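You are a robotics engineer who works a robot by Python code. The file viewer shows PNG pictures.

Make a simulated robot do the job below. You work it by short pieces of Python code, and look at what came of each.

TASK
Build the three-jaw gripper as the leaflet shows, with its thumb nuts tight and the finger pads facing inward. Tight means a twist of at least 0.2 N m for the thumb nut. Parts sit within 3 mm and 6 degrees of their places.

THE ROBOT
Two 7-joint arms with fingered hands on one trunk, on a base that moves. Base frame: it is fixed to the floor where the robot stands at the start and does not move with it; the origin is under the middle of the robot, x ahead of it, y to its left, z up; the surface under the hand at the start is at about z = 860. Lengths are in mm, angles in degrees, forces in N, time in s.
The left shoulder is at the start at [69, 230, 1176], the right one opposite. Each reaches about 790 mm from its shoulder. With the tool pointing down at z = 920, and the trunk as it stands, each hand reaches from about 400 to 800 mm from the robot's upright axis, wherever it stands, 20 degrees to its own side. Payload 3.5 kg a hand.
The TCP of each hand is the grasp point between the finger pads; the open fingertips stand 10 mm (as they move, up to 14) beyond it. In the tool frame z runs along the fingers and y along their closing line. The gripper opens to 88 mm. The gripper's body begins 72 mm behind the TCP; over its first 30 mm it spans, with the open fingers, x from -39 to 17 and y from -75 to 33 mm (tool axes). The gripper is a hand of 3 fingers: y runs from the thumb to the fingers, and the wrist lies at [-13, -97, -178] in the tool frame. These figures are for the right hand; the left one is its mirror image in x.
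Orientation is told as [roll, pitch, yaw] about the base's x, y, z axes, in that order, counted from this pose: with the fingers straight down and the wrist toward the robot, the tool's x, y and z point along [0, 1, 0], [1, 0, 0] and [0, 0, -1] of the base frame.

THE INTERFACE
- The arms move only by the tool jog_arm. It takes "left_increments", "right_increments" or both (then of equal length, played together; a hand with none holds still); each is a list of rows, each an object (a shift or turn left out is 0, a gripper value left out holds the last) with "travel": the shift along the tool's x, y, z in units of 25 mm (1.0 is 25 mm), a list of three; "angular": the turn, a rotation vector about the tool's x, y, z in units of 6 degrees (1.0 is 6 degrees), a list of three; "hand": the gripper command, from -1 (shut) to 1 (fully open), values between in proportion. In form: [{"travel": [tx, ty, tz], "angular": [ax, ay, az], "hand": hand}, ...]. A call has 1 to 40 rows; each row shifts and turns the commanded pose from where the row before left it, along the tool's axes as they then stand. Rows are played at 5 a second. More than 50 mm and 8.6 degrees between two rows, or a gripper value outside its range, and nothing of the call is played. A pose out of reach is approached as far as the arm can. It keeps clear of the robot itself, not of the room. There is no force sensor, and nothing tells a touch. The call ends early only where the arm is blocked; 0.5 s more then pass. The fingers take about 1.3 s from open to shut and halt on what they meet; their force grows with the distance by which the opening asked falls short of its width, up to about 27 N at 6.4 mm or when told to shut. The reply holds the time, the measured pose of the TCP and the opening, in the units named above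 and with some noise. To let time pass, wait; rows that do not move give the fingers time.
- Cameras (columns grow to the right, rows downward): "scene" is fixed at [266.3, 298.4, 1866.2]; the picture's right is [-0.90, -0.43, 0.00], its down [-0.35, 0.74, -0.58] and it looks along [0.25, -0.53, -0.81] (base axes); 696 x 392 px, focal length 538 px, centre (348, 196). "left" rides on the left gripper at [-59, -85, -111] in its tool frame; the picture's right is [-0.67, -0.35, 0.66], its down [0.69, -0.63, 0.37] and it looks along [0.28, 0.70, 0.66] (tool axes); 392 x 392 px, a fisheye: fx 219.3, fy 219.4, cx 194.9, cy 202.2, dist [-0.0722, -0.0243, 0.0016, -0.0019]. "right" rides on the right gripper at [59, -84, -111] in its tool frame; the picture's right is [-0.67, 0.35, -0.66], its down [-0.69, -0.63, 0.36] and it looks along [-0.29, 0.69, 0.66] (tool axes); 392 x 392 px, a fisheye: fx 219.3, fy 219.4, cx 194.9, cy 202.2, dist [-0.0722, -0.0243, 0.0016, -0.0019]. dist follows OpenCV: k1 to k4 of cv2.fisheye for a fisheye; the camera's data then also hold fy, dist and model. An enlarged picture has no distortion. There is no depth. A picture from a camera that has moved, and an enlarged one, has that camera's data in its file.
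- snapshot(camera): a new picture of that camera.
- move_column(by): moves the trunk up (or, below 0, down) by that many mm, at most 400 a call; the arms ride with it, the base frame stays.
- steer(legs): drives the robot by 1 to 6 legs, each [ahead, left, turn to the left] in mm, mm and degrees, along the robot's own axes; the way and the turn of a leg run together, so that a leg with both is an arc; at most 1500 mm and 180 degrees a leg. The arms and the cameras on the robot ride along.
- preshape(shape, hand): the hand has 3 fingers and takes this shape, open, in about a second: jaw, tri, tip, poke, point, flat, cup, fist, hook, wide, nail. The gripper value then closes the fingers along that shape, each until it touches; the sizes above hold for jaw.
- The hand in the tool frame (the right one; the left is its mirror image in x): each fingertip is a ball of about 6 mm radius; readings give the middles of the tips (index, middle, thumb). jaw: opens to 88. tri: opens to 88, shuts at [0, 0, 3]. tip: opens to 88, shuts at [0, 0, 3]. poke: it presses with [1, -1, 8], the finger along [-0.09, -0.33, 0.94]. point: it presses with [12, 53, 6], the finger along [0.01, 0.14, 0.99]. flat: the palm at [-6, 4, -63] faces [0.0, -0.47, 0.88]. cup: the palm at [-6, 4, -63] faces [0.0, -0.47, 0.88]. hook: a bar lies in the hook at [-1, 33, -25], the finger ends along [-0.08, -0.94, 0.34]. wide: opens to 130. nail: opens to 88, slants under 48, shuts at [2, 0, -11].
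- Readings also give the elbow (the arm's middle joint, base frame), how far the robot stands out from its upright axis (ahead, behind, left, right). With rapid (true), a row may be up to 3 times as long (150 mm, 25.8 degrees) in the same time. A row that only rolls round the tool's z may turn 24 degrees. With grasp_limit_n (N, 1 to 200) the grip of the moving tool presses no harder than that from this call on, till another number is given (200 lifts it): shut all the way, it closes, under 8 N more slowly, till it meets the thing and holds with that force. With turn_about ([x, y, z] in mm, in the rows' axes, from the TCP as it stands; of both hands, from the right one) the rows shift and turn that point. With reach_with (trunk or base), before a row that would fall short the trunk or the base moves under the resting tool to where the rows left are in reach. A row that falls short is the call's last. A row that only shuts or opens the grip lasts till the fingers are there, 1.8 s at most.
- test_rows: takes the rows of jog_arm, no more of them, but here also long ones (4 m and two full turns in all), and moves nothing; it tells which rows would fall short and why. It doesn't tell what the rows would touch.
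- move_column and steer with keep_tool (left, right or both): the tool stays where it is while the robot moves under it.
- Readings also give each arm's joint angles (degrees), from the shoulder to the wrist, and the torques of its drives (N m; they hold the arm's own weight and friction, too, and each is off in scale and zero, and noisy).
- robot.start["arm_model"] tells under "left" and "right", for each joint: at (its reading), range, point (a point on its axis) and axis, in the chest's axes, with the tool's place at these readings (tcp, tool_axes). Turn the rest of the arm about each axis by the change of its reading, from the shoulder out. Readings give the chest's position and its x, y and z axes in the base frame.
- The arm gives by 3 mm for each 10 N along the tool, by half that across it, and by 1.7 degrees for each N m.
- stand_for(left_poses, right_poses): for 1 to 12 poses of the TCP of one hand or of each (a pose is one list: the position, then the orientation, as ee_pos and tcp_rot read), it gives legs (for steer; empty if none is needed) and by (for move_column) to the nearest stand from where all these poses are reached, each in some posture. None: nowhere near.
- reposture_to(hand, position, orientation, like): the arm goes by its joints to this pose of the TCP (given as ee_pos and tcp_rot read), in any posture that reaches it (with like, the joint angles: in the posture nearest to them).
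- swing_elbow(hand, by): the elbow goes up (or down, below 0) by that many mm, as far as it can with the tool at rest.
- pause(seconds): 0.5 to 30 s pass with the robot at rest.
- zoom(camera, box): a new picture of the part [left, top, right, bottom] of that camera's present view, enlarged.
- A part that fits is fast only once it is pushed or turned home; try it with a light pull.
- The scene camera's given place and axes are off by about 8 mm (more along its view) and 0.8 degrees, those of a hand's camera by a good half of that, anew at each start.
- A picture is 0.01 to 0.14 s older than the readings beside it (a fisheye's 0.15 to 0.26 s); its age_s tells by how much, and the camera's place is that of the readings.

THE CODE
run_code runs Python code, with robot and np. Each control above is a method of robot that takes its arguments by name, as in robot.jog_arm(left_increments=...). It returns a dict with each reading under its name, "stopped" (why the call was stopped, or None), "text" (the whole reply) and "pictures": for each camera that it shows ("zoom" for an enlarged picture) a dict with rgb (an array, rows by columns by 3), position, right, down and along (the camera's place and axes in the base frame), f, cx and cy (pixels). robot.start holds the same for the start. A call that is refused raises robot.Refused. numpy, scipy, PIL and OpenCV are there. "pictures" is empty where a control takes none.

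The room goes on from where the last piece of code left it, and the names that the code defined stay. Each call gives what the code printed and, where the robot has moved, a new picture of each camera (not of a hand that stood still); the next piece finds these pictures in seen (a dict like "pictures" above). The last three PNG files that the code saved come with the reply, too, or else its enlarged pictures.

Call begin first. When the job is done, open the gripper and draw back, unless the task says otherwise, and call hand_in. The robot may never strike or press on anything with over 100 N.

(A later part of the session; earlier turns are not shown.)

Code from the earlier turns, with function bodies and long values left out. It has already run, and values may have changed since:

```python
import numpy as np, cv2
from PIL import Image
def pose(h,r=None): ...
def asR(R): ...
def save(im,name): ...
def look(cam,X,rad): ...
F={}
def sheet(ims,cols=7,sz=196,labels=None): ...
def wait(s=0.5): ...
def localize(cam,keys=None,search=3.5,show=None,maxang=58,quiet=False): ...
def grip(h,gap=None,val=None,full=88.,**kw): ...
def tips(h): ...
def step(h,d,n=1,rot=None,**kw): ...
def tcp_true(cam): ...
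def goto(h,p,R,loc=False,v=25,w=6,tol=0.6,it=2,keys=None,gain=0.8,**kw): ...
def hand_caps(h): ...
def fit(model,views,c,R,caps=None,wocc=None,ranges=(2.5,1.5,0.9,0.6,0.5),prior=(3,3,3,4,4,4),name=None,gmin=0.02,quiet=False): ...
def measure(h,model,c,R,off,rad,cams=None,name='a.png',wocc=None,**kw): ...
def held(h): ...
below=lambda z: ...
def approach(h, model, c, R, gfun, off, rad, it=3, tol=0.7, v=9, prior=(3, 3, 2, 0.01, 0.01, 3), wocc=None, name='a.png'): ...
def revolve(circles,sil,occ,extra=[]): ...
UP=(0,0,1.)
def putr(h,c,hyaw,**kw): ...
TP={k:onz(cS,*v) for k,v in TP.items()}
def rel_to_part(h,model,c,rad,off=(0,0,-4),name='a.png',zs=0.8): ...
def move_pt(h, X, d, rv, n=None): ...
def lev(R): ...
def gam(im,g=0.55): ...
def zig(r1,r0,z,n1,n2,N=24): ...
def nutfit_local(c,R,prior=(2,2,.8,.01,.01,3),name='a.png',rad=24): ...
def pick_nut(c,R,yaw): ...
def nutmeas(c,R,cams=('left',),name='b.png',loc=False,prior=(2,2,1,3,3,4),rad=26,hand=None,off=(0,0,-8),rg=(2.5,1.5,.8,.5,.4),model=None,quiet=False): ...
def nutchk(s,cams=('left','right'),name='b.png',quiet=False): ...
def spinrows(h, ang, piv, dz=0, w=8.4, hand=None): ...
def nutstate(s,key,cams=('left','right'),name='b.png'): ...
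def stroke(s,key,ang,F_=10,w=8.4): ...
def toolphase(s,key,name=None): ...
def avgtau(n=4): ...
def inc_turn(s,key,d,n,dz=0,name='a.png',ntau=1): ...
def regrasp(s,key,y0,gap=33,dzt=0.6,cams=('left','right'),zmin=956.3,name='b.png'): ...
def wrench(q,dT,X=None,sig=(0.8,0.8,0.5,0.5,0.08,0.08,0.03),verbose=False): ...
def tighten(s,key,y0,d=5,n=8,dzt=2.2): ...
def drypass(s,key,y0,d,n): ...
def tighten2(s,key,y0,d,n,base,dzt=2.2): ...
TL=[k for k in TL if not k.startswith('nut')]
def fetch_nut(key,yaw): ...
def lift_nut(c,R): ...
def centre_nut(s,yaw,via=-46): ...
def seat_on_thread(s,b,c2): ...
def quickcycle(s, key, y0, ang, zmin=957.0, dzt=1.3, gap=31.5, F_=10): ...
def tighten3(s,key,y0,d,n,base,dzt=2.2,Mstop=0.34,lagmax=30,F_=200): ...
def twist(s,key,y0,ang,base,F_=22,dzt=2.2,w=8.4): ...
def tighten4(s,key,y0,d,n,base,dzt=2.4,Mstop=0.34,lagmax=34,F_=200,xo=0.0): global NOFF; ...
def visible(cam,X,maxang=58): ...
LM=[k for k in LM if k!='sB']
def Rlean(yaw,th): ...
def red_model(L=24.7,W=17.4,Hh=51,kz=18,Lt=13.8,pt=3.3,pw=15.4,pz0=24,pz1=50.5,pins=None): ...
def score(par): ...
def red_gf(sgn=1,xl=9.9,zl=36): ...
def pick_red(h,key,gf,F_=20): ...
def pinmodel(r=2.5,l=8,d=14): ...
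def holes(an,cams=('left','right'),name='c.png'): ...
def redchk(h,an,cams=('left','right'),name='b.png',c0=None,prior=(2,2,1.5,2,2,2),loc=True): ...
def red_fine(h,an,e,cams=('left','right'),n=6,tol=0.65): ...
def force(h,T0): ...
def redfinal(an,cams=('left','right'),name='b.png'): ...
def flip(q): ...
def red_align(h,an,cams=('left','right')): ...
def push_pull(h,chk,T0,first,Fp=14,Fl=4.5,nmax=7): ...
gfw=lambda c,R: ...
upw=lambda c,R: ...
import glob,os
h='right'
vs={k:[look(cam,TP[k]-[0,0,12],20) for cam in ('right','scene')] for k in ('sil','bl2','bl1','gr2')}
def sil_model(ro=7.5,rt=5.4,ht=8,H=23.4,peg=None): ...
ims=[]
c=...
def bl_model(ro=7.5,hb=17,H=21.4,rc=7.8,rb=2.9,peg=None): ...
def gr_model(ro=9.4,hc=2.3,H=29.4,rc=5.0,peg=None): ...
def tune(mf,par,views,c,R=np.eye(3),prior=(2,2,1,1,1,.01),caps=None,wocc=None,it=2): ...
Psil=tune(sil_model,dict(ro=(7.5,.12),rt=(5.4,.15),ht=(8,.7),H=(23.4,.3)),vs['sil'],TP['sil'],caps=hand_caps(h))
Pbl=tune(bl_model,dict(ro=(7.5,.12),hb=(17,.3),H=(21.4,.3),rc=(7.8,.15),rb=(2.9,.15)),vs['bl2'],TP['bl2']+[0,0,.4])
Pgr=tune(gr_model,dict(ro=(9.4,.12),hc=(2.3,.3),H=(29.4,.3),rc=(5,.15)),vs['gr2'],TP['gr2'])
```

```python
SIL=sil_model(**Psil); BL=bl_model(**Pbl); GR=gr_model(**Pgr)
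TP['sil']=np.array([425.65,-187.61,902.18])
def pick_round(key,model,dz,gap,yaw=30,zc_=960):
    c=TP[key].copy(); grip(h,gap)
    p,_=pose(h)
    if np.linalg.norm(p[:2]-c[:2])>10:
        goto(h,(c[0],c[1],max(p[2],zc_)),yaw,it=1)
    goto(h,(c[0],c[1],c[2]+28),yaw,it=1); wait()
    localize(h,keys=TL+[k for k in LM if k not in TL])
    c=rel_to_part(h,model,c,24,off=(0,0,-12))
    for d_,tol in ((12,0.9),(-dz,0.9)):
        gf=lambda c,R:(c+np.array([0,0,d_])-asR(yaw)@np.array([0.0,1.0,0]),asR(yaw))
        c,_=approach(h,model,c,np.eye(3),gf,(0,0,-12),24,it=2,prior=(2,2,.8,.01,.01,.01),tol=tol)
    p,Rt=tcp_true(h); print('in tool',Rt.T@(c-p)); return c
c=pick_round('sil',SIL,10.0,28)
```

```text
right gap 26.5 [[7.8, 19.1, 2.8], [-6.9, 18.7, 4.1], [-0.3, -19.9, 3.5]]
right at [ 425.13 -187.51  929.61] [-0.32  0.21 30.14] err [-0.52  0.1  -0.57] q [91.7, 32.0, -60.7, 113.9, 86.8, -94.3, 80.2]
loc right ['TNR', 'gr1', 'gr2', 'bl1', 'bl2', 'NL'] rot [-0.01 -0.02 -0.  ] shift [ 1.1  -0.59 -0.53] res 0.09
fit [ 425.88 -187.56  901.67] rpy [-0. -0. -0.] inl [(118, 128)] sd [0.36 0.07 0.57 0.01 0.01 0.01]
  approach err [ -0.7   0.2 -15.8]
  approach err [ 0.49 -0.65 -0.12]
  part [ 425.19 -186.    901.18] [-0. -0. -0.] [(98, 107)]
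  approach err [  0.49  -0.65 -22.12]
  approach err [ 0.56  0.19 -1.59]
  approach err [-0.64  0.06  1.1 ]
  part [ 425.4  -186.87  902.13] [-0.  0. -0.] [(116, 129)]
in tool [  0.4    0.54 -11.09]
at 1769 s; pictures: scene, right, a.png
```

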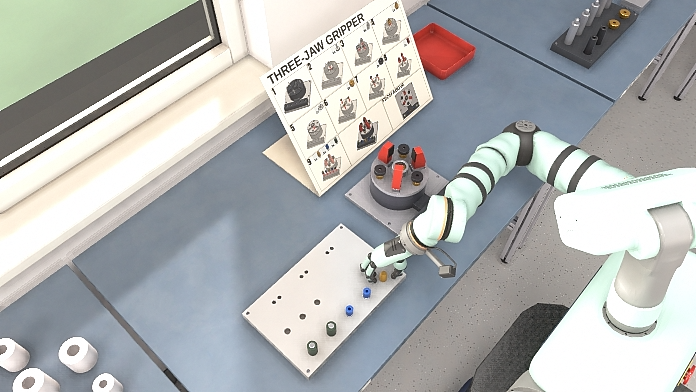

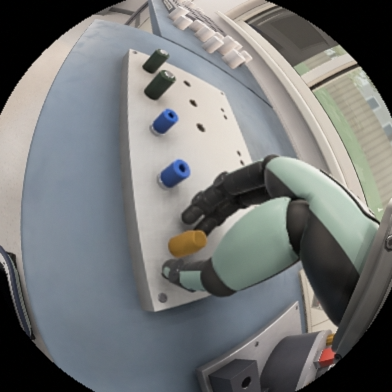

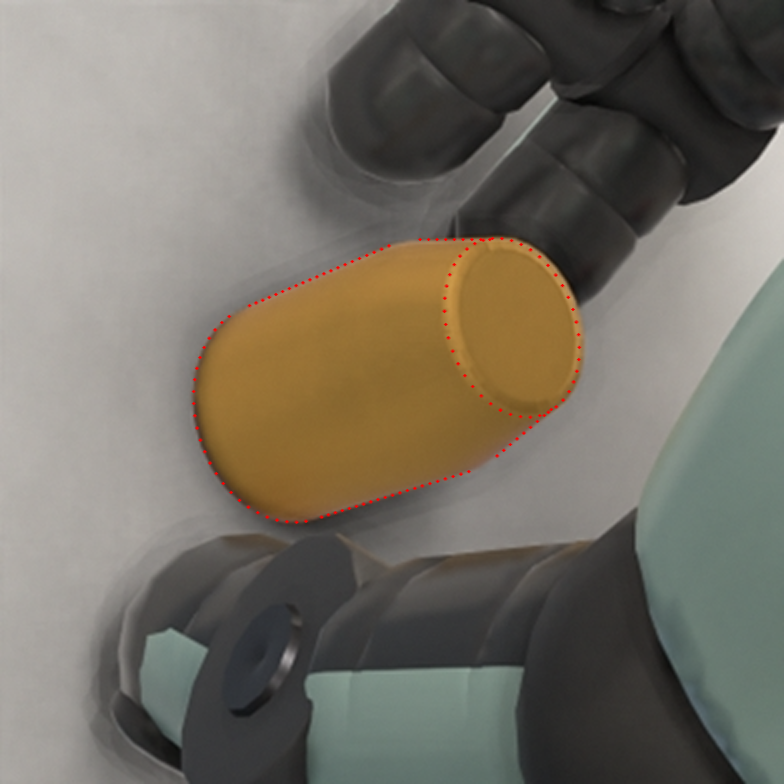

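```python
step(h,(0,0,1.5)); wait()
def lift_round(c,model,F_=14,zup=60):
    p,Rt=tcp_true(h); off=Rt.T@(c-p)
    grip(h,val=-1,grasp_limit_n=F_); wait(1.0); tips(h)
    step(h,(0,0,16),n=4); step(h,(0,0,zup-16),n=3); wait(); tips(h)
    localize(h,keys=TL+[k for k in LM if k not in TL]); localize('scene',keys=TL+[k for k in LM if k not in TL],quiet=True)
    p,Rt=tcp_true(h)
    return measure(h,model,p+Rt@np.array([0.3,1.0,off[2]]),np.eye(3),(0,0,-17),24,name='a.png',prior=(2,2,1.5,3,3,.01))
c2,R2=lift_round(c,SIL)
```

```text
right gap 6.5 [[7.6, 8.2, 4.3], [-7.0, 9.4, 3.2], [0.3, -11.8, 3.8]]
right gap 5.4 [[7.3, 10.4, 2.7], [-7.2, 9.3, 4.6], [1.4, -10.0, 3.1]]
right gap 6.0 [[7.8, 9.2, 2.6], [-7.2, 9.3, 4.6], [1.4, -10.0, 3.1]]
loc right ['TNL', 'TNR', 'gr1', 'gr2', 'bl1', 'bl2', 'NL'] rot [ 0.02 -0.02  0.04] shift [-0.52 -0.76 -0.35] res 0.98
fit [ 425.46 -188.33  963.63] rpy [1.2  3.39 0.04] inl [(51, 63), (74, 75)] sd [0.1  0.11 0.16 0.45 0.49 0.01]
  in hand [ 0.19  1.05 -9.39] part z in tool [ -2.7    2.55 -57.18]
at 1775 s; pictures: scene, right, a.png
```

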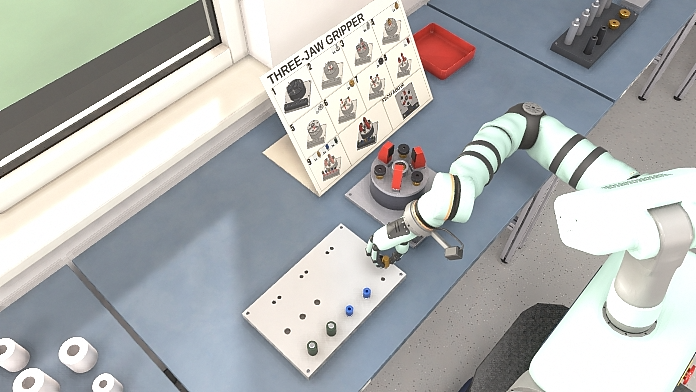

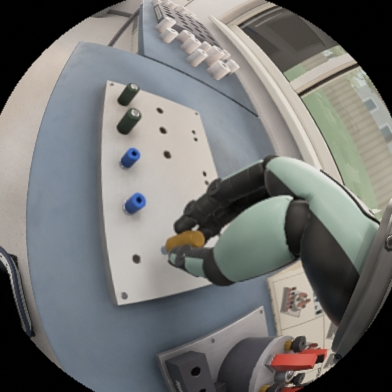

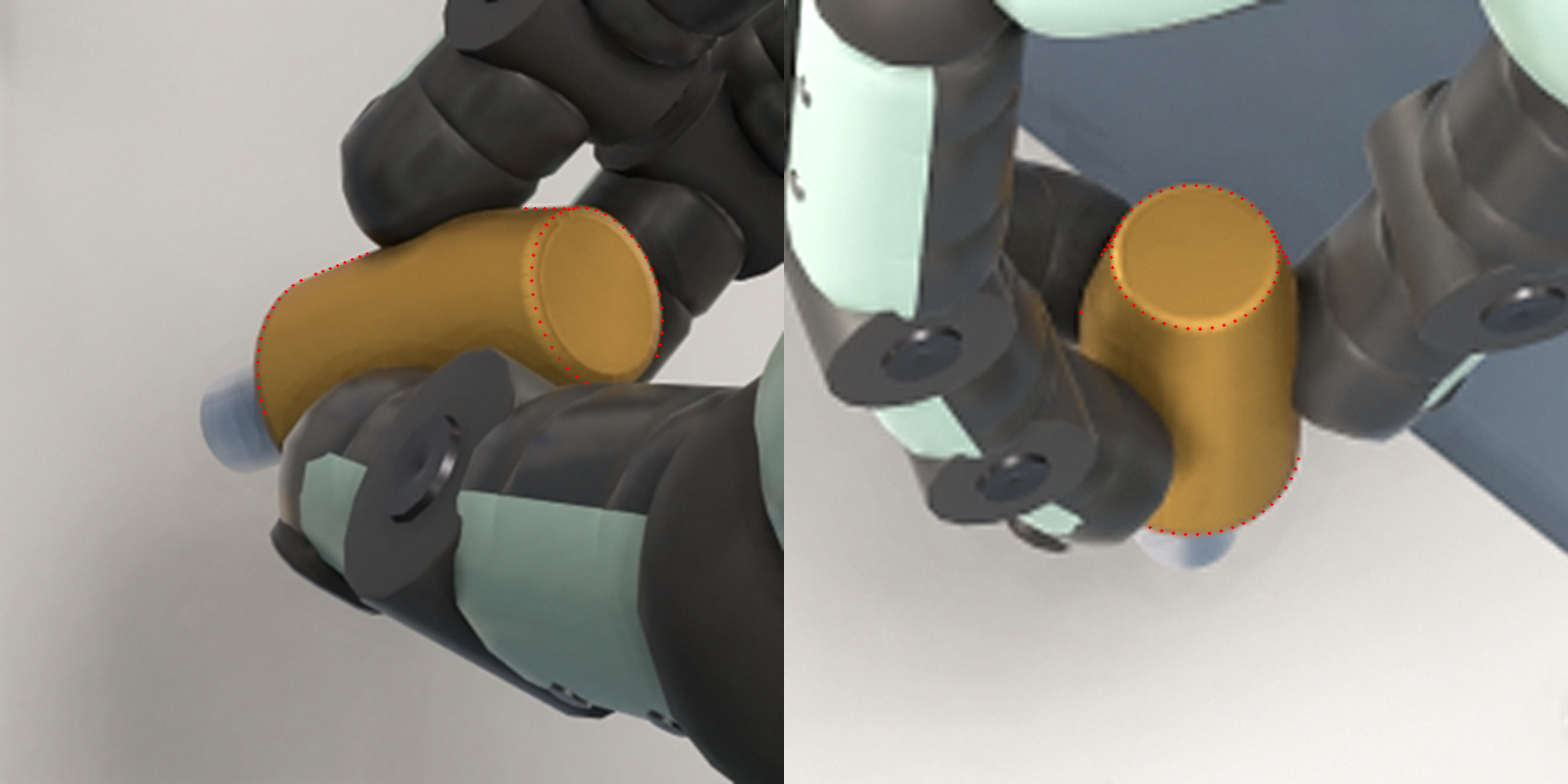

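```python
def pegtune(mf,P,r0,L0=9.5):
    c,R=held(h); vw=[look(k,c+R@[0,0,-17],24) for k in (h,'scene')]
    best=[]
    for r in r0+np.array([-.4,-.2,0,.2,.4]):
        row=[]
        for L in np.arange(L0-2.5,L0+3,0.5):
            fit(mf(**P,peg=(r,L,0)),vw,c,R,caps=hand_caps(h),prior=(1,1,1,1,1,.01),ranges=(.6,.4),quiet=True); s=sum(a for a,b in fit.info)/sum(b for a,b in fit.info); row.append(round(s,2)); best.append((s,r,L))
        print(round(r,2),row)
    s,r,L=max(best); print(s,r,L); return (r,L,0)
pg=pegtune(sil_model,Psil,3.5)
SILP=sil_model(**Psil,peg=pg)
c,R=held(h); c2,R2=measure(h,SILP,c,R,(0,0,-17),24,name='a.png',prior=(2,2,1.5,3,3,.01))
```

```text
3.1 [0.88, 0.86, 0.88, 0.84, 0.82, 0.84, 0.82, 0.85, 0.9, 0.91, 0.86]
3.3 [0.86, 0.9, 0.87, 0.85, 0.82, 0.85, 0.8, 0.86, 0.92, 0.85, 0.83]
3.5 [0.81, 0.87, 0.83, 0.79, 0.8, 0.82, 0.84, 0.88, 0.87, 0.86, 0.78]
3.7 [0.88, 0.85, 0.81, 0.81, 0.82, 0.81, 0.8, 0.87, 0.82, 0.76, 0.77]
3.9 [0.87, 0.82, 0.8, 0.77, 0.82, 0.83, 0.84, 0.82, 0.78, 0.74, 0.71]
0.9221556886227545 3.3 11.0
fit [ 425.53 -188.36  963.67] rpy [1.1  3.69 0.03] inl [(74, 79), (83, 88)] sd [0.1  0.11 0.15 0.33 0.36 0.01]
  in hand [ 0.12  1.1  -9.44] part z in tool [ -2.76   2.85 -57.16]
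at 1775 s; pictures: a.png
```

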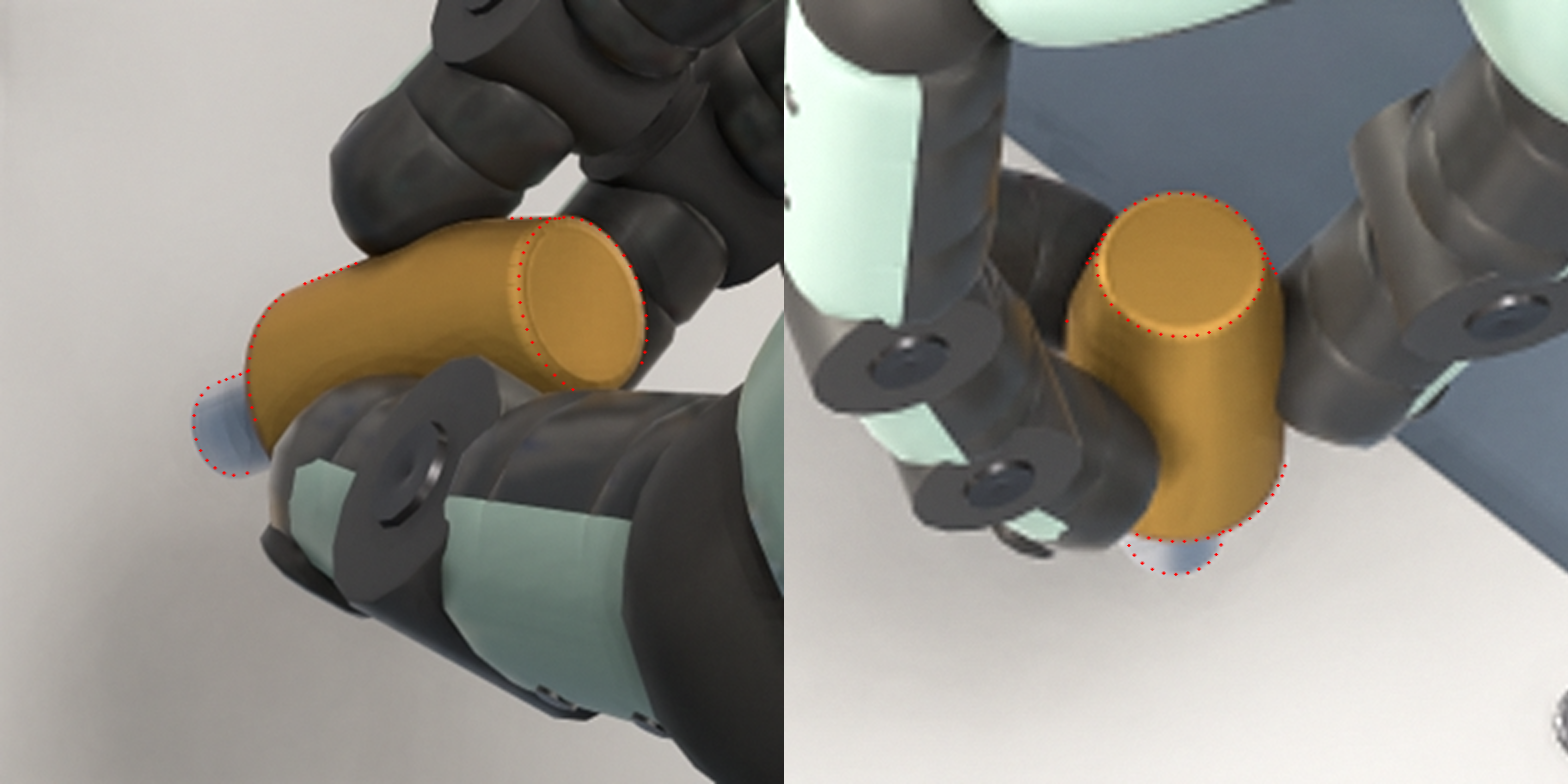

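```python
MZ=894.3
def mchk(model,m,L,name='b.png',prior=(2,2,1.5,3,3,.01),cams=None):
    cams=cams or (h,'scene')
    for k in cams: localize(k,quiet=True)
    c,R=held(h)
    c2,R2=measure(h,model,c,R,(0,0,-L*0.55),26,cams=list(cams),name=name,prior=prior,wocc=below(MZ+0.2))
    b=c2+R2@[0,0,-L]-np.r_[F[m][:2],MZ]; print('  tip',b,'tilt',R2[:2,2]*57.3,'top z',c2[2].round(2)); return b,c2,R2
def over_hole(model,m,L,yaw=30,zc_=30):
    s=np.r_[F[m][:2],MZ]
    putr(h,(s[0],s[1],MZ+L+zc_),yaw,it=1); wait(); mchk(model,m,L)
    putr(h,(s[0],s[1],MZ+L+4.5),yaw,loc=True,it=1); wait()
    b,c2,R2=mchk(model,m,L)
    for i in range(4):
        t=R2[:2,2]*57.3
        if np.linalg.norm(b[:2])<0.5 and np.linalg.norm(t)<1.5 and b[2]<4.5: break
        rv=np.array([t[1],-t[0],0])*(0.8 if np.linalg.norm(t)>1.2 else 0)
        move_pt(h,c2+R2@[0,0,-L],(-b[0]*.7,-b[1]*.7,0.5*(2.8-b[2])),rv); wait()
        b,c2,R2=mchk(model,m,L)
    return b,c2,R2
LM.remove('m3')
b,c2,R2=over_hole(SILP,'m3',36)
```

```text
right at [ 394.27 -386.76  954.51] [-2.77 -2.51 29.65] err [1.9  0.23 3.67] q [73.4, 67.9, -42.6, 128.9, 96.9, -82.8, 53.6]
fit [ 393.31 -386.75  963.48] rpy [ 0.37 -0.7  -0.45] inl [(80, 103), (86, 89)] sd [0.09 0.1  0.12 0.28 0.3  0.01]
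  in hand [-0.44  0.81 -9.34] part z in tool [ -2.64   1.72 -57.21]
  tip [ 1.12 -0.35 33.18] tilt [-0.7  -0.36] top z 963.48
right at [ 393.62 -386.22  923.19] [-2.56 -1.96 30.21] err [ 1.45  0.22 -2.24] q [69.6, 66.3, -44.2, 128.8, 91.8, -80.9, 52.1]
fit [ 394.14 -386.55  932.59] rpy [ 1.3  -0.3   0.07] inl [(79, 105), (80, 90)] sd [0.09 0.1  0.13 0.3  0.28 0.01]
  in hand [-0.96  0.57 -9.2 ] part z in tool [ -3.53   1.06 -57.18]
  tip [1.7  0.44 2.3 ] tilt [-0.29 -1.3 ] top z 932.59
fit [ 392.3  -386.13  931.89] rpy [ 0.21 -0.12  0.06] inl [(82, 105), (79, 88)] sd [0.1  0.1  0.13 0.28 0.3  0.01]
  in hand [-1.01  0.61 -9.2 ] part z in tool [ -3.65   1.11 -57.17]
  tip [-0.25  0.18  1.59] tilt [-0.12 -0.21] top z 931.89
at 1781 s; pictures: scene, right, b.png
```

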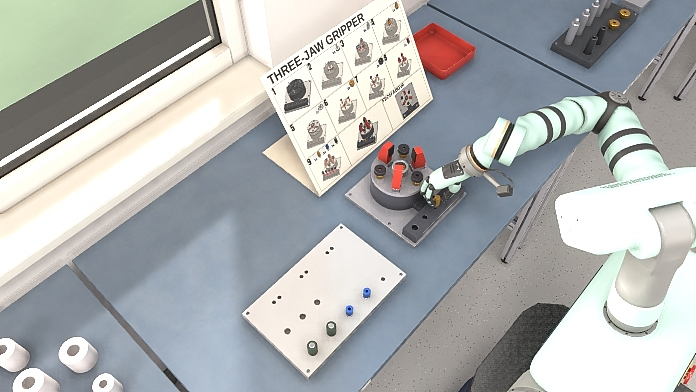

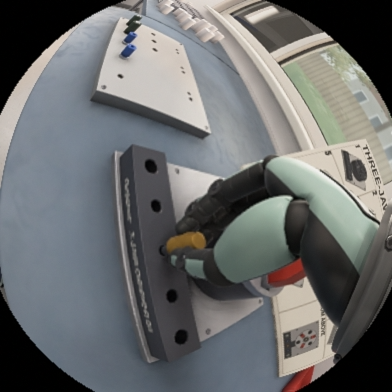

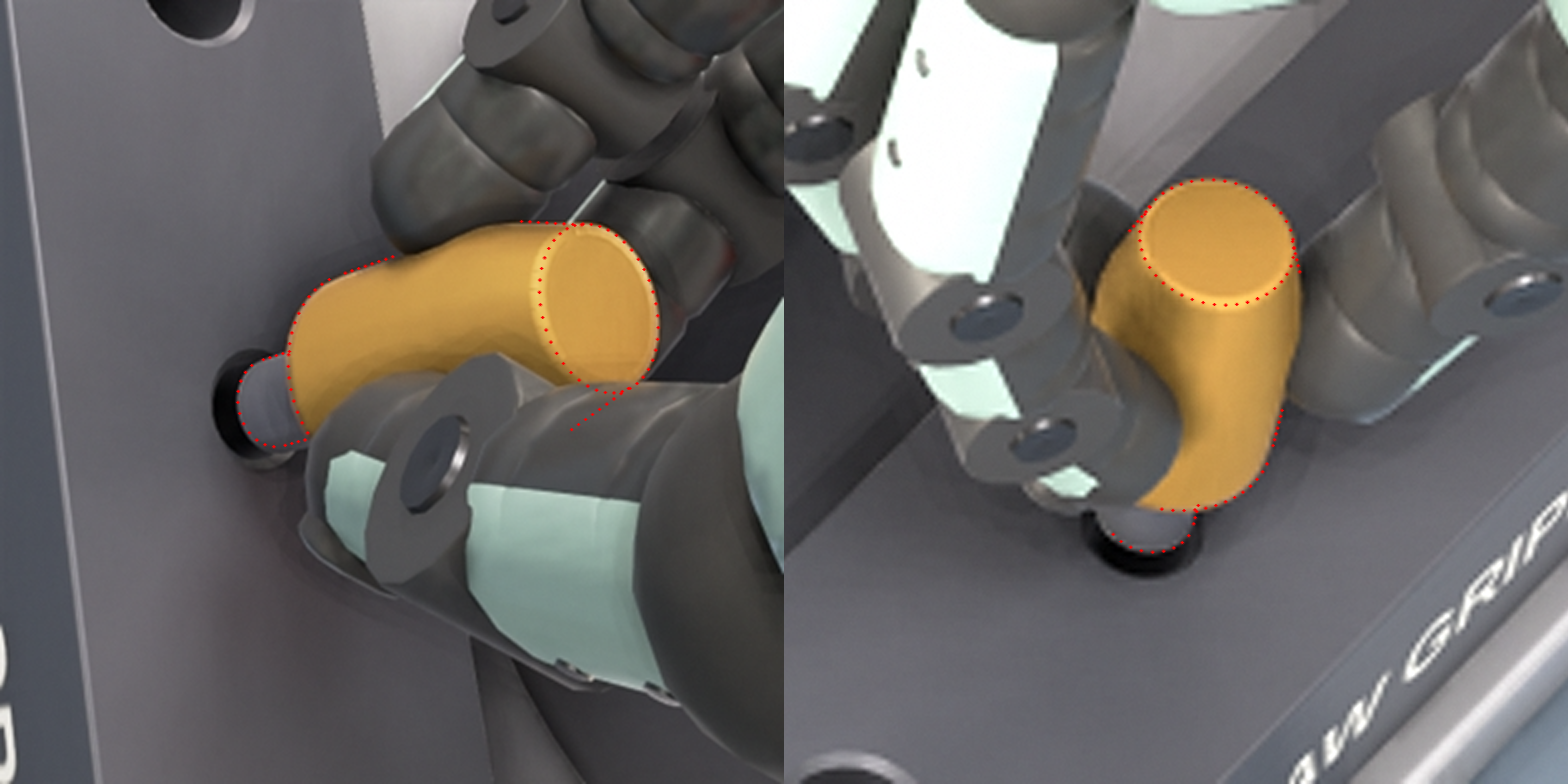

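```python
T0=avgtau(3)
b,c2,R2=mchk(SILP,'m3',36)
step(h,(-b[0]*.5,-b[1]*.5,-6),n=4); wait(); b,c2,R2=mchk(SILP,'m3',36); print(force(h,T0).round(1))
```

```text
fit [ 392.27 -386.09  931.92] rpy [ 0.26 -0.19  0.06] inl [(80, 105), (81, 88)] sd [0.1  0.1  0.13 0.28 0.29 0.01]
  in hand [-1.01  0.57 -9.24] part z in tool [ -3.65   1.02 -57.17]
  tip [-0.24  0.24  1.62] tilt [-0.19 -0.26] top z 931.92
fit [ 390.76 -384.29  929.5 ] rpy [-2.11 -2.12  0.08] inl [(68, 93), (72, 77)] sd [0.1  0.1  0.12 0.35 0.39 0.01]
  in hand [-0.23  0.69 -9.63] part z in tool [ -0.72   0.6  -57.29]
  tip [-0.54  0.56 -0.75] tilt [-2.12  2.11] top z 929.5
[-1.9  0.3 -2.9]
at 1784 s; pictures: scene, b.png
```

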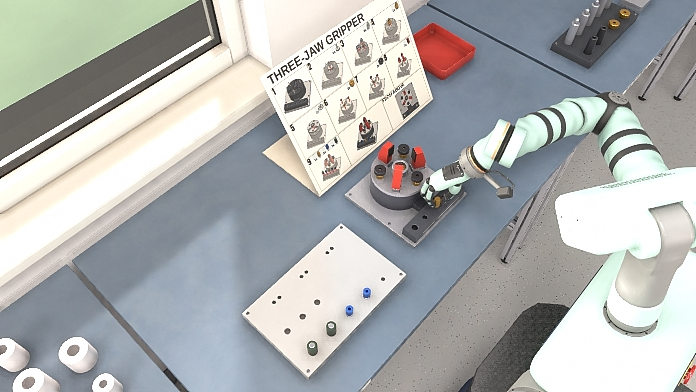

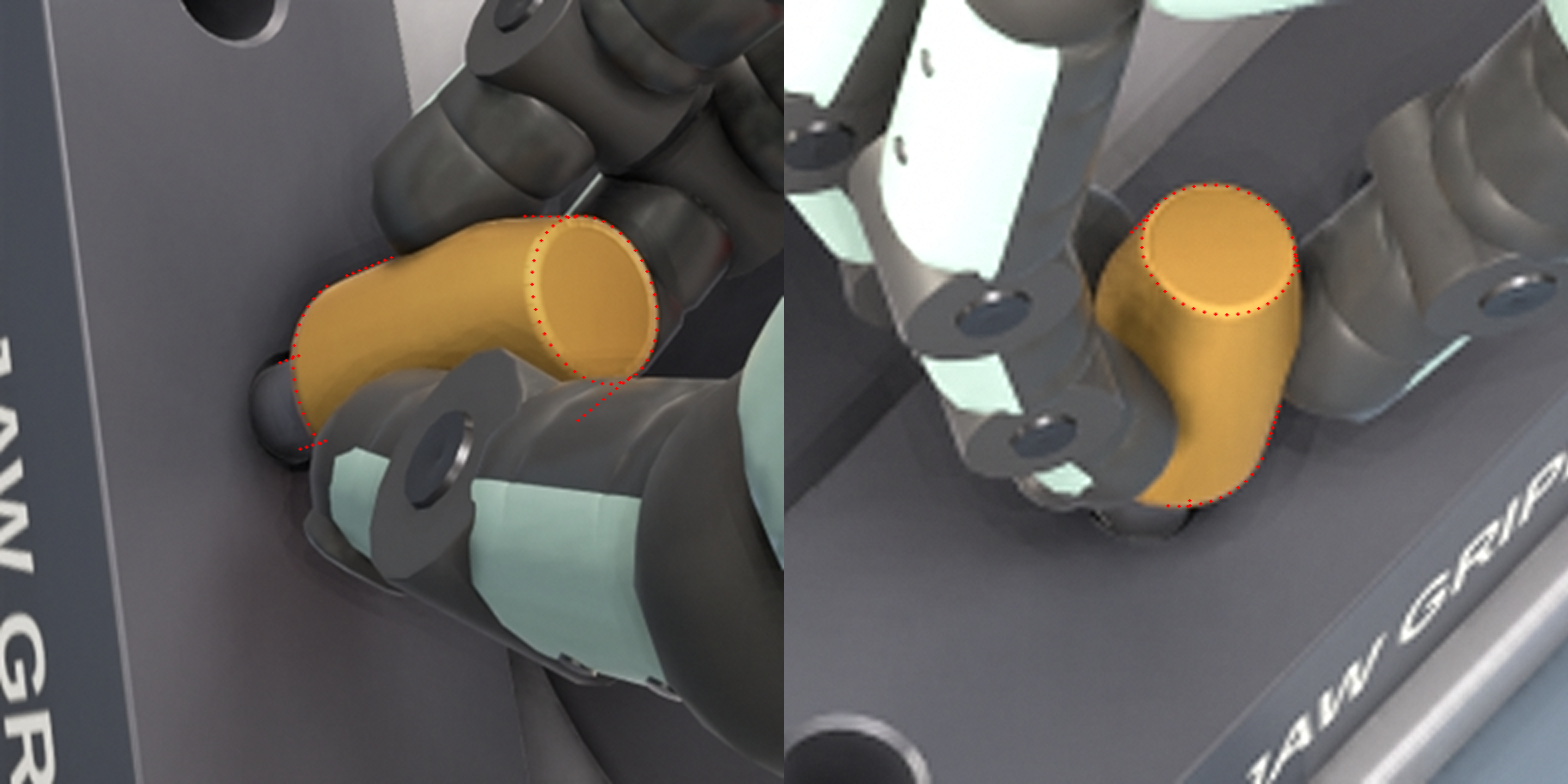

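```python
step(h,(1.0,-1.1,4.5),n=3); wait(); b,c2,R2=mchk(SILP,'m3',35.5); print(force(h,T0).round(1))
def centre(model,m,L,zt=1.5,tol=0.35,n=5):
    b,c2,R2=mchk(model,m,L)
    for i in range(n):
        t=R2[:2,2]*57.3
        if np.linalg.norm(b[:2])<tol and np.linalg.norm(t)<1.6 and b[2]<zt+1.2: break
        rv=np.array([t[1],-t[0],0])*(0.8 if np.linalg.norm(t)>1.4 else 0)
        move_pt(h,c2+R2@[0,0,-L],(-b[0]*.6,-b[1]*.6,0.5*(zt-b[2])),rv); wait()
        b,c2,R2=mchk(model,m,L)
    return b,c2,R2
b,c2,R2=centre(SILP,'m3',35.5)
```

```text
fit [ 392.15 -386.9   931.33] rpy [-0.85 -0.23  0.09] inl [(74, 104), (80, 86)] sd [0.1  0.1  0.12 0.28 0.3  0.01]
  in hand [-0.74  0.87 -9.21] part z in tool [ -2.68   1.5  -57.22]
  tip [-0.33 -1.25  1.53] tilt [-0.23  0.85] top z 931.33
[-0.1 -0.2  0.6]
fit [ 392.16 -386.87  931.29] rpy [-0.86 -0.09  0.09] inl [(79, 104), (76, 86)] sd [0.1  0.1  0.13 0.29 0.3  0.01]
  in hand [-0.72  0.88 -9.17] part z in tool [ -2.74   1.63 -57.21]
  tip [-0.41 -1.23  1.49] tilt [-0.09  0.86] top z 931.29
fit [ 392.05 -385.98  931.91] rpy [-0.84 -0.03  0.04] inl [(78, 104), (75, 85)] sd [0.1  0.11 0.12 0.29 0.3  0.01]
  in hand [-0.73  0.78 -9.33] part z in tool [ -2.84   1.64 -57.21]
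  tip [-0.55 -0.32  2.11] tilt [-0.03  0.84] top z 931.91
fit [ 393.15 -385.48  931.5 ] rpy [-0.88 -0.16  0.11] inl [(74, 102), (77, 85)] sd [0.1  0.11 0.14 0.29 0.3  0.01]
  in hand [-0.6   0.8  -9.21] part z in tool [ -2.64   1.56 -57.22]
  tip [0.62 0.15 1.71] tilt [-0.16  0.88] top z 931.5
fit [ 392.2  -385.17  930.93] rpy [-0.96 -0.09  0.09] inl [(75, 102), (75, 85)] sd [0.1  0.1  0.13 0.3  0.31 0.01]
  in hand [-0.6   0.81 -9.22] part z in tool [ -2.63   1.69 -57.21]
  tip [-0.37  0.42  1.14] tilt [-0.09  0.96] top z 930.93
fit [ 392.19 -385.13  930.96] rpy [-0.83 -0.13  0.09] inl [(79, 102), (77, 86)] sd [0.1  0.1  0.12 0.29 0.31 0.01]
  in hand [-0.6   0.82 -9.24] part z in tool [ -2.72   1.6  -57.21]
  tip [-0.36  0.53  1.17] tilt [-0.13  0.83] top z 930.96
fit [ 392.2  -385.16  930.96] rpy [-0.83 -0.14  0.09] inl [(80, 102), (74, 86)] sd [0.1  0.1  0.13 0.29 0.31 0.01]
  in hand [-0.63  0.81 -9.23] part z in tool [ -2.71   1.58 -57.21]
  tip [-0.34  0.5   1.16] tilt [-0.14  0.83] top z 930.96
at 1790 s; pictures: scene, b.png
```

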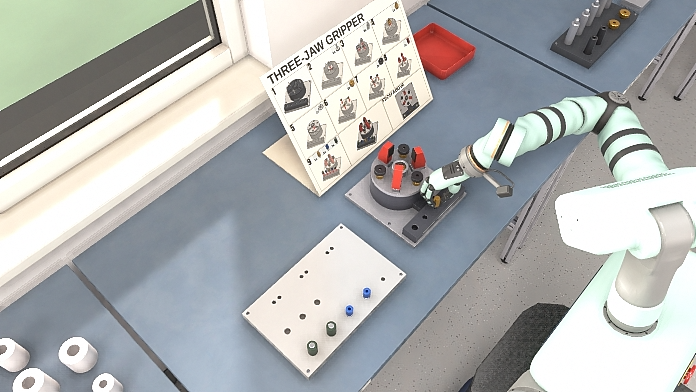

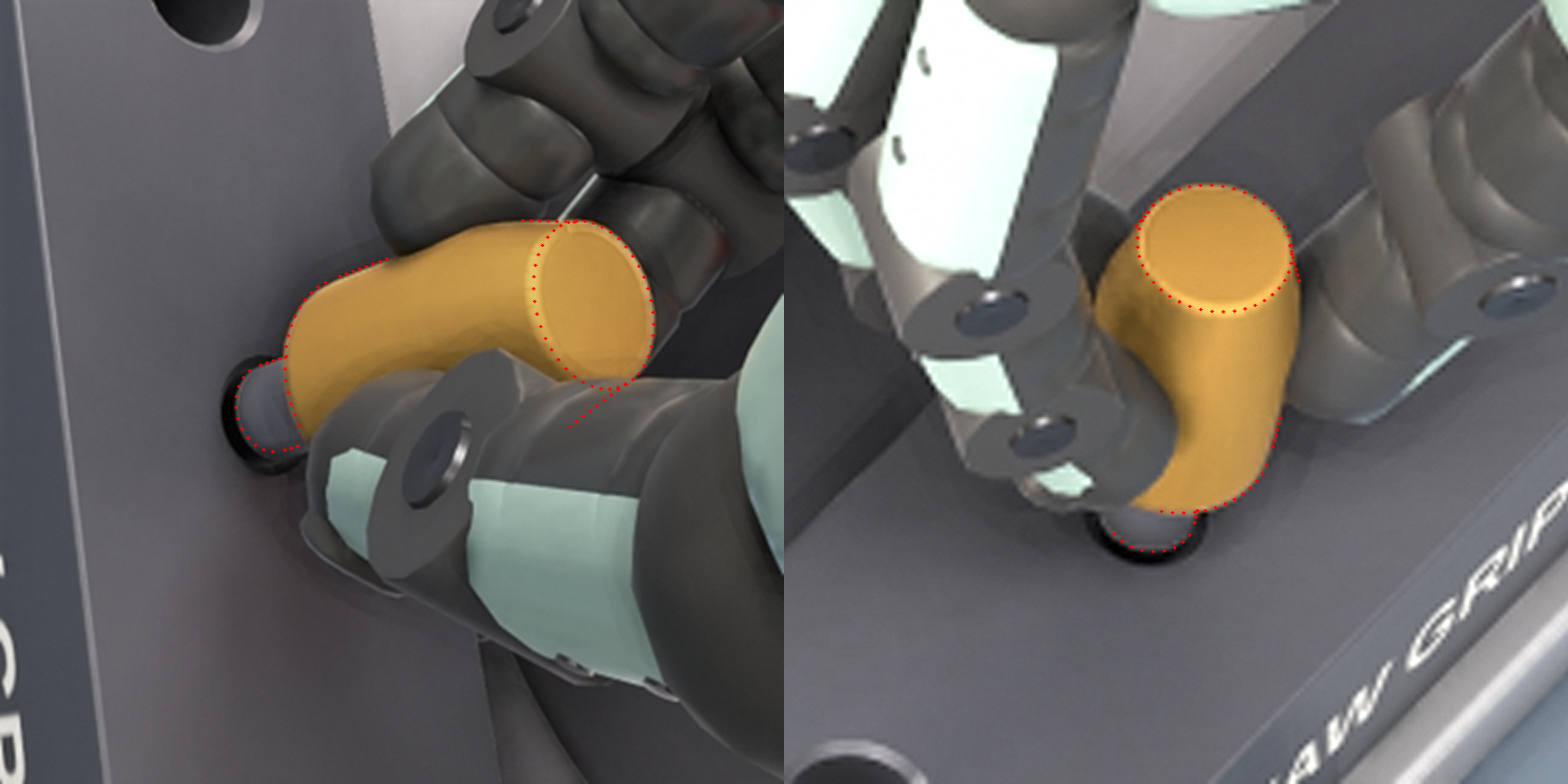

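```python
step(h,(0.25,-0.35,-3),n=3); wait(); b,c2,R2=mchk(SILP,'m3',35.5); print(force(h,T0).round(1))
```

```text
fit [ 392.47 -386.26  929.36] rpy [0.13 0.17 0.1 ] inl [(64, 82), (66, 73)] sd [0.1  0.11 0.13 0.38 0.39 0.01]
  in hand [-0.85  0.79 -9.47] part z in tool [ -3.64   1.36 -57.17]
  tip [-0.26 -0.   -0.44] tilt [ 0.17 -0.13] top z 929.36
[-0.6 -1.3 -1.6]
at 1792 s; pictures: scene, b.png
```

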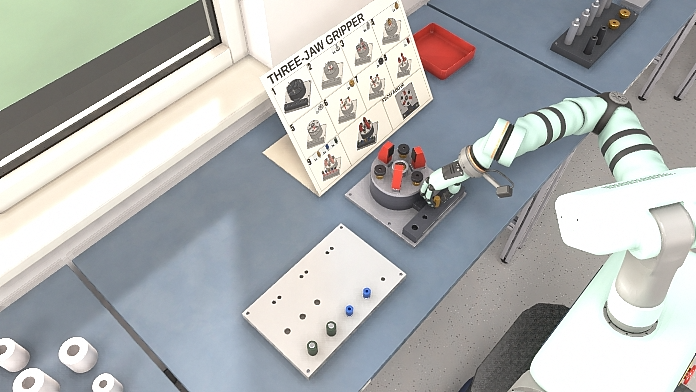

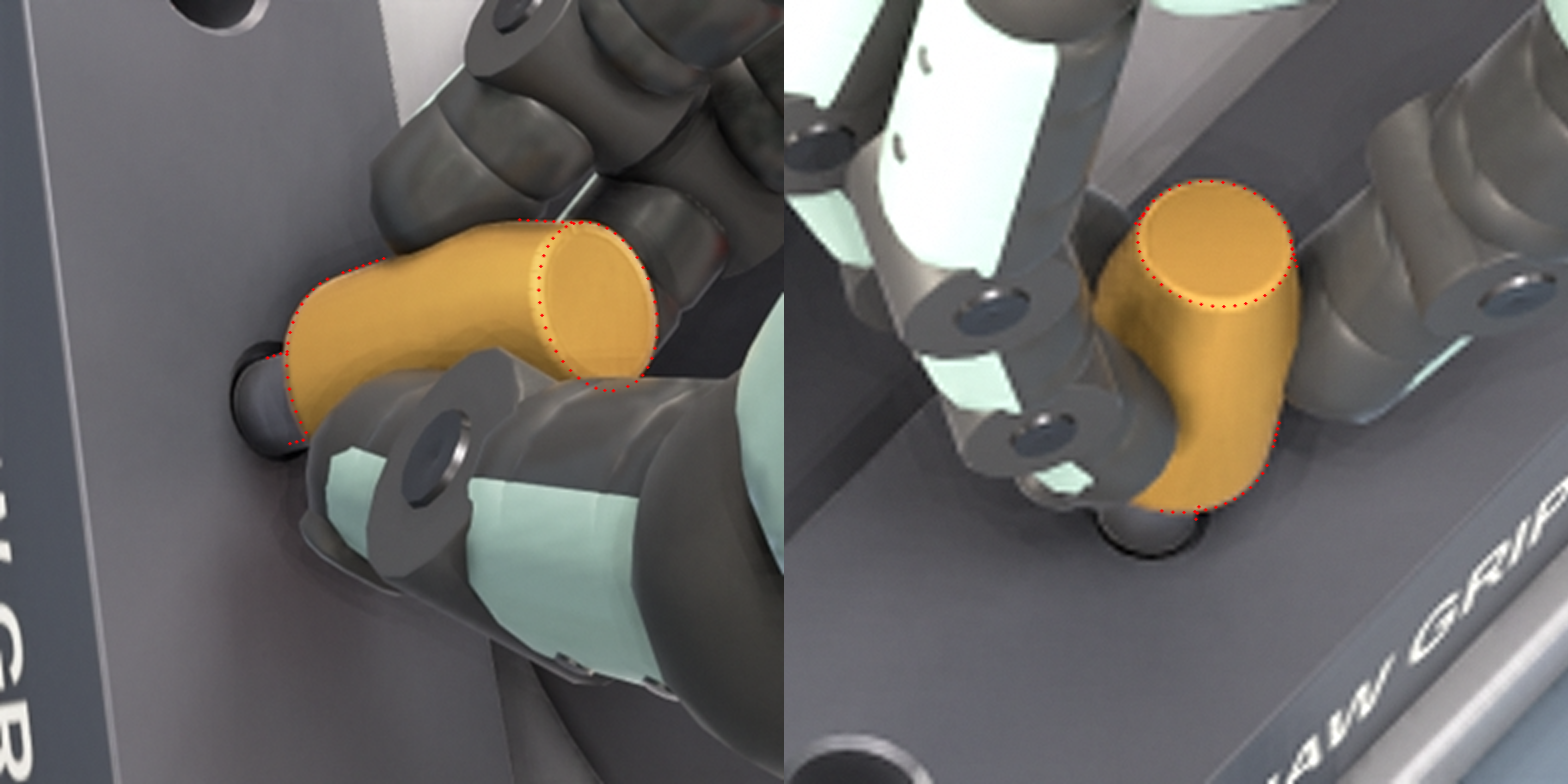

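```python
for i in range(2):
    step(h,(0,0,-2),n=2); wait(); b,c2,R2=mchk(SILP,'m3',35.5); f=force(h,T0); print(f.round(1))
    if np.linalg.norm(R2[:2,2])*57.3>2.5: break
```

```text
fit [ 392.68 -386.32  926.55] rpy [0.41 0.21 0.11] inl [(48, 63), (66, 73)] sd [0.1  0.11 0.13 0.46 0.46 0.01]
  in hand [-0.66  0.64 -9.41] part z in tool [ -3.94   1.25 -57.15]
  tip [-0.08  0.11 -3.25] tilt [ 0.21 -0.41] top z 926.55
[-0.4 -0.8  0.9]
fit [ 391.94 -385.63  924.28] rpy [-0.21 -0.7   0.11] inl [(62, 86), (66, 72)] sd [0.1  0.1  0.13 0.44 0.45 0.01]
  in hand [-0.16 -0.07 -9.6 ] part z in tool [ -2.98   0.81 -57.22]
  tip [-0.25  0.41 -5.51] tilt [-0.7   0.21] top z 924.28
[ 0.6  0.4 -0.3]
at 1794 s; pictures: scene, right, b.png
```

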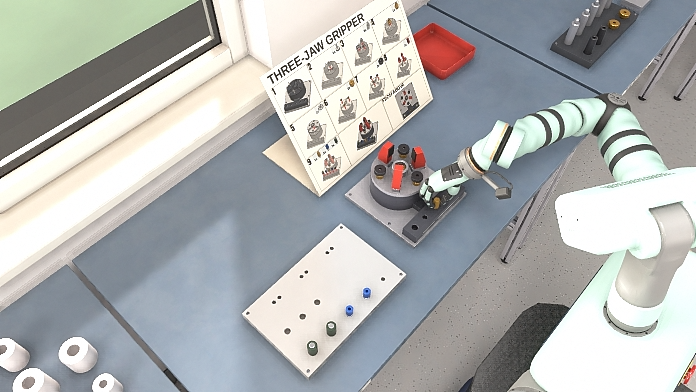

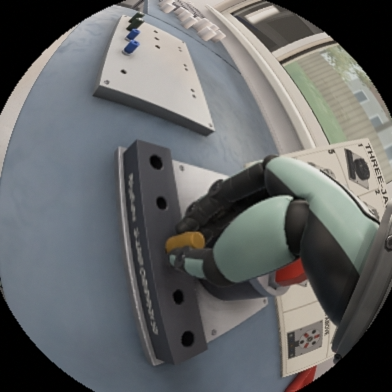

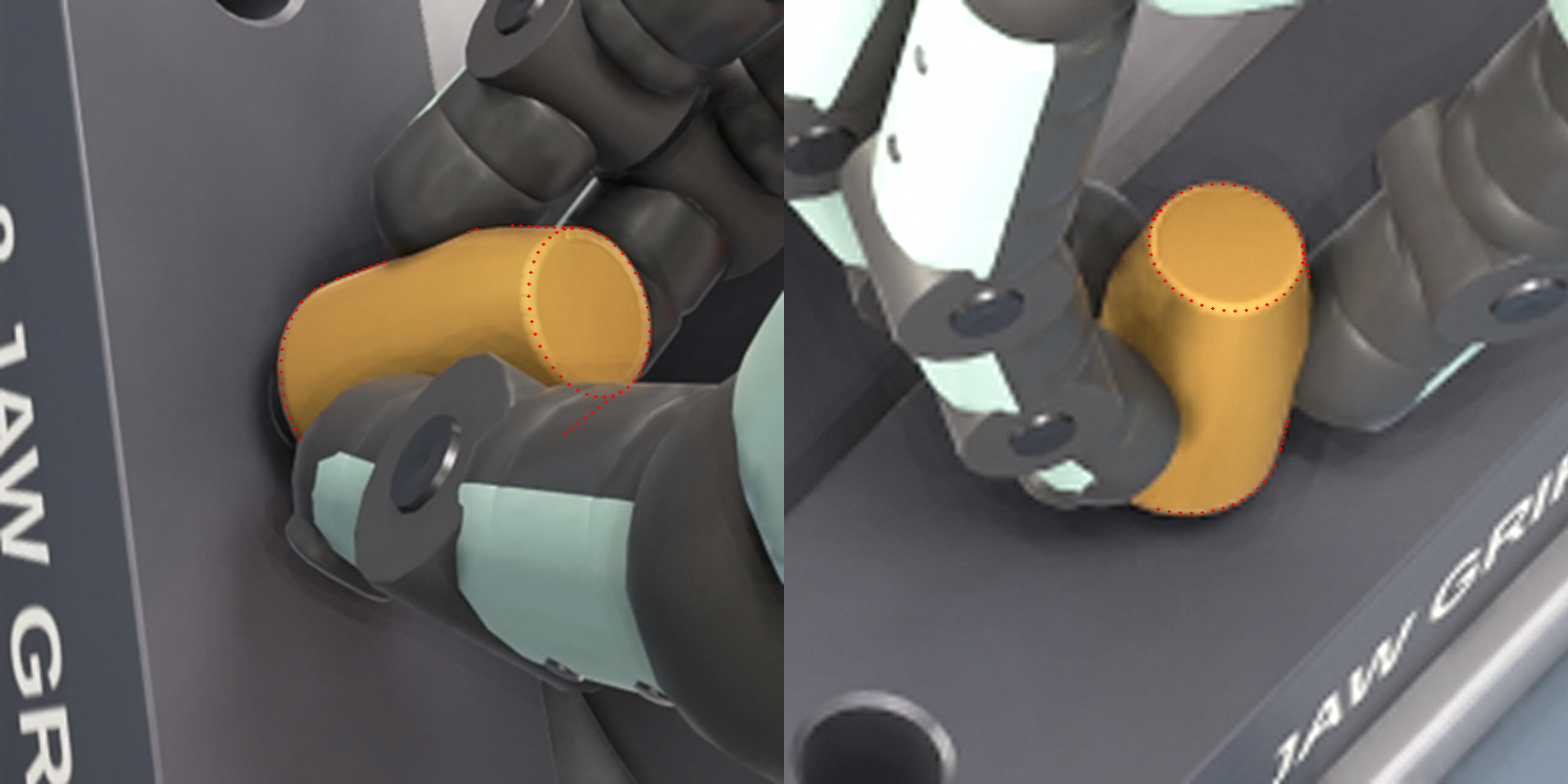

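```python
step(h,(0.3,-0.3,-3),n=2); wait()
chk=lambda: mchk(SILP,'m3',35.5)[1][2]
print(push_pull(h,chk,T0,3.0,Fp=14,Fl=4.0))
```

```text
fit [ 392.83 -386.39  919.  ] rpy [0.58 0.38 0.06] inl [(52, 65), (72, 76)] sd [0.1  0.11 0.12 0.45 0.44 0.01]
  in hand [-1.1   0.49 -9.77] part z in tool [ -4.17   1.3  -57.13]
  tip [ -0.03   0.14 -10.79] tilt [ 0.38 -0.58] top z 919.0
   force [ 1.3 -0.9 -0.9]
   force [ 2.7 -1.7 -5.4] tcp z 908.5
   force [-0.3 -2.9 -9.3] tcp z 908.2
   force [  2.7  -1.1 -12.5] tcp z 907.9
   force [  1.7  -0.4 -15.9] tcp z 906.2
fit [ 392.66 -386.27  919.2 ] rpy [0.68 0.44 0.08] inl [(53, 65), (68, 72)] sd [0.1  0.11 0.12 0.49 0.44 0.01]
  in hand [ -1.19   0.9  -11.79] part z in tool [ -4.62   1.33 -57.1 ]
  tip [ -0.24   0.33 -10.59] tilt [ 0.45 -0.68] top z 919.2
   force [  1.4   0.5 -10.8] tcp z 906.6
   force [ 0.8 -0.2 -5.5] tcp z 908.1
   force [ 3.1  0.2 -0.2] tcp z 908.4
fit [ 392.59 -386.16  919.3 ] rpy [0.58 0.66 0.1 ] inl [(56, 69), (68, 74)] sd [0.11 0.1  0.13 0.5  0.45 0.01]
  in hand [ -0.88   0.87 -10.27] part z in tool [ -4.46   1.19 -57.11]
  tip [ -0.45   0.37 -10.49] tilt [ 0.67 -0.57] top z 919.3
   force [ 2.6 -2.4  2.8] tcp z 908.8
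fit [ 392.73 -386.26  919.14] rpy [0.74 0.53 0.12] inl [(52, 68), (69, 73)] sd [0.1  0.12 0.13 0.5  0.44 0.01]
  in hand [-0.66  1.2  -9.7 ] part z in tool [ -4.46   0.94 -57.12]
  tip [ -0.22   0.38 -10.65] tilt [ 0.53 -0.74] top z 919.14
   force [ 1.9 -1.8  6.2] tcp z 909.2
fit [ 392.63 -386.25  919.25] rpy [0.71 0.44 0.09] inl [(54, 69), (72, 74)] sd [0.1  0.11 0.13 0.47 0.42 0.01]
  in hand [-0.67  1.14 -9.45] part z in tool [ -4.38   0.89 -57.13]
  tip [ -0.28   0.36 -10.54] tilt [ 0.44 -0.71] top z 919.25
PULL: force 6.2 N, part rose 0.05 mm
[ 2.6 -2.3 -3.1]
(np.float64(6.243037203277827), np.float64(0.05115139834913407))
at 1808 s; pictures: scene, right, b.png
```

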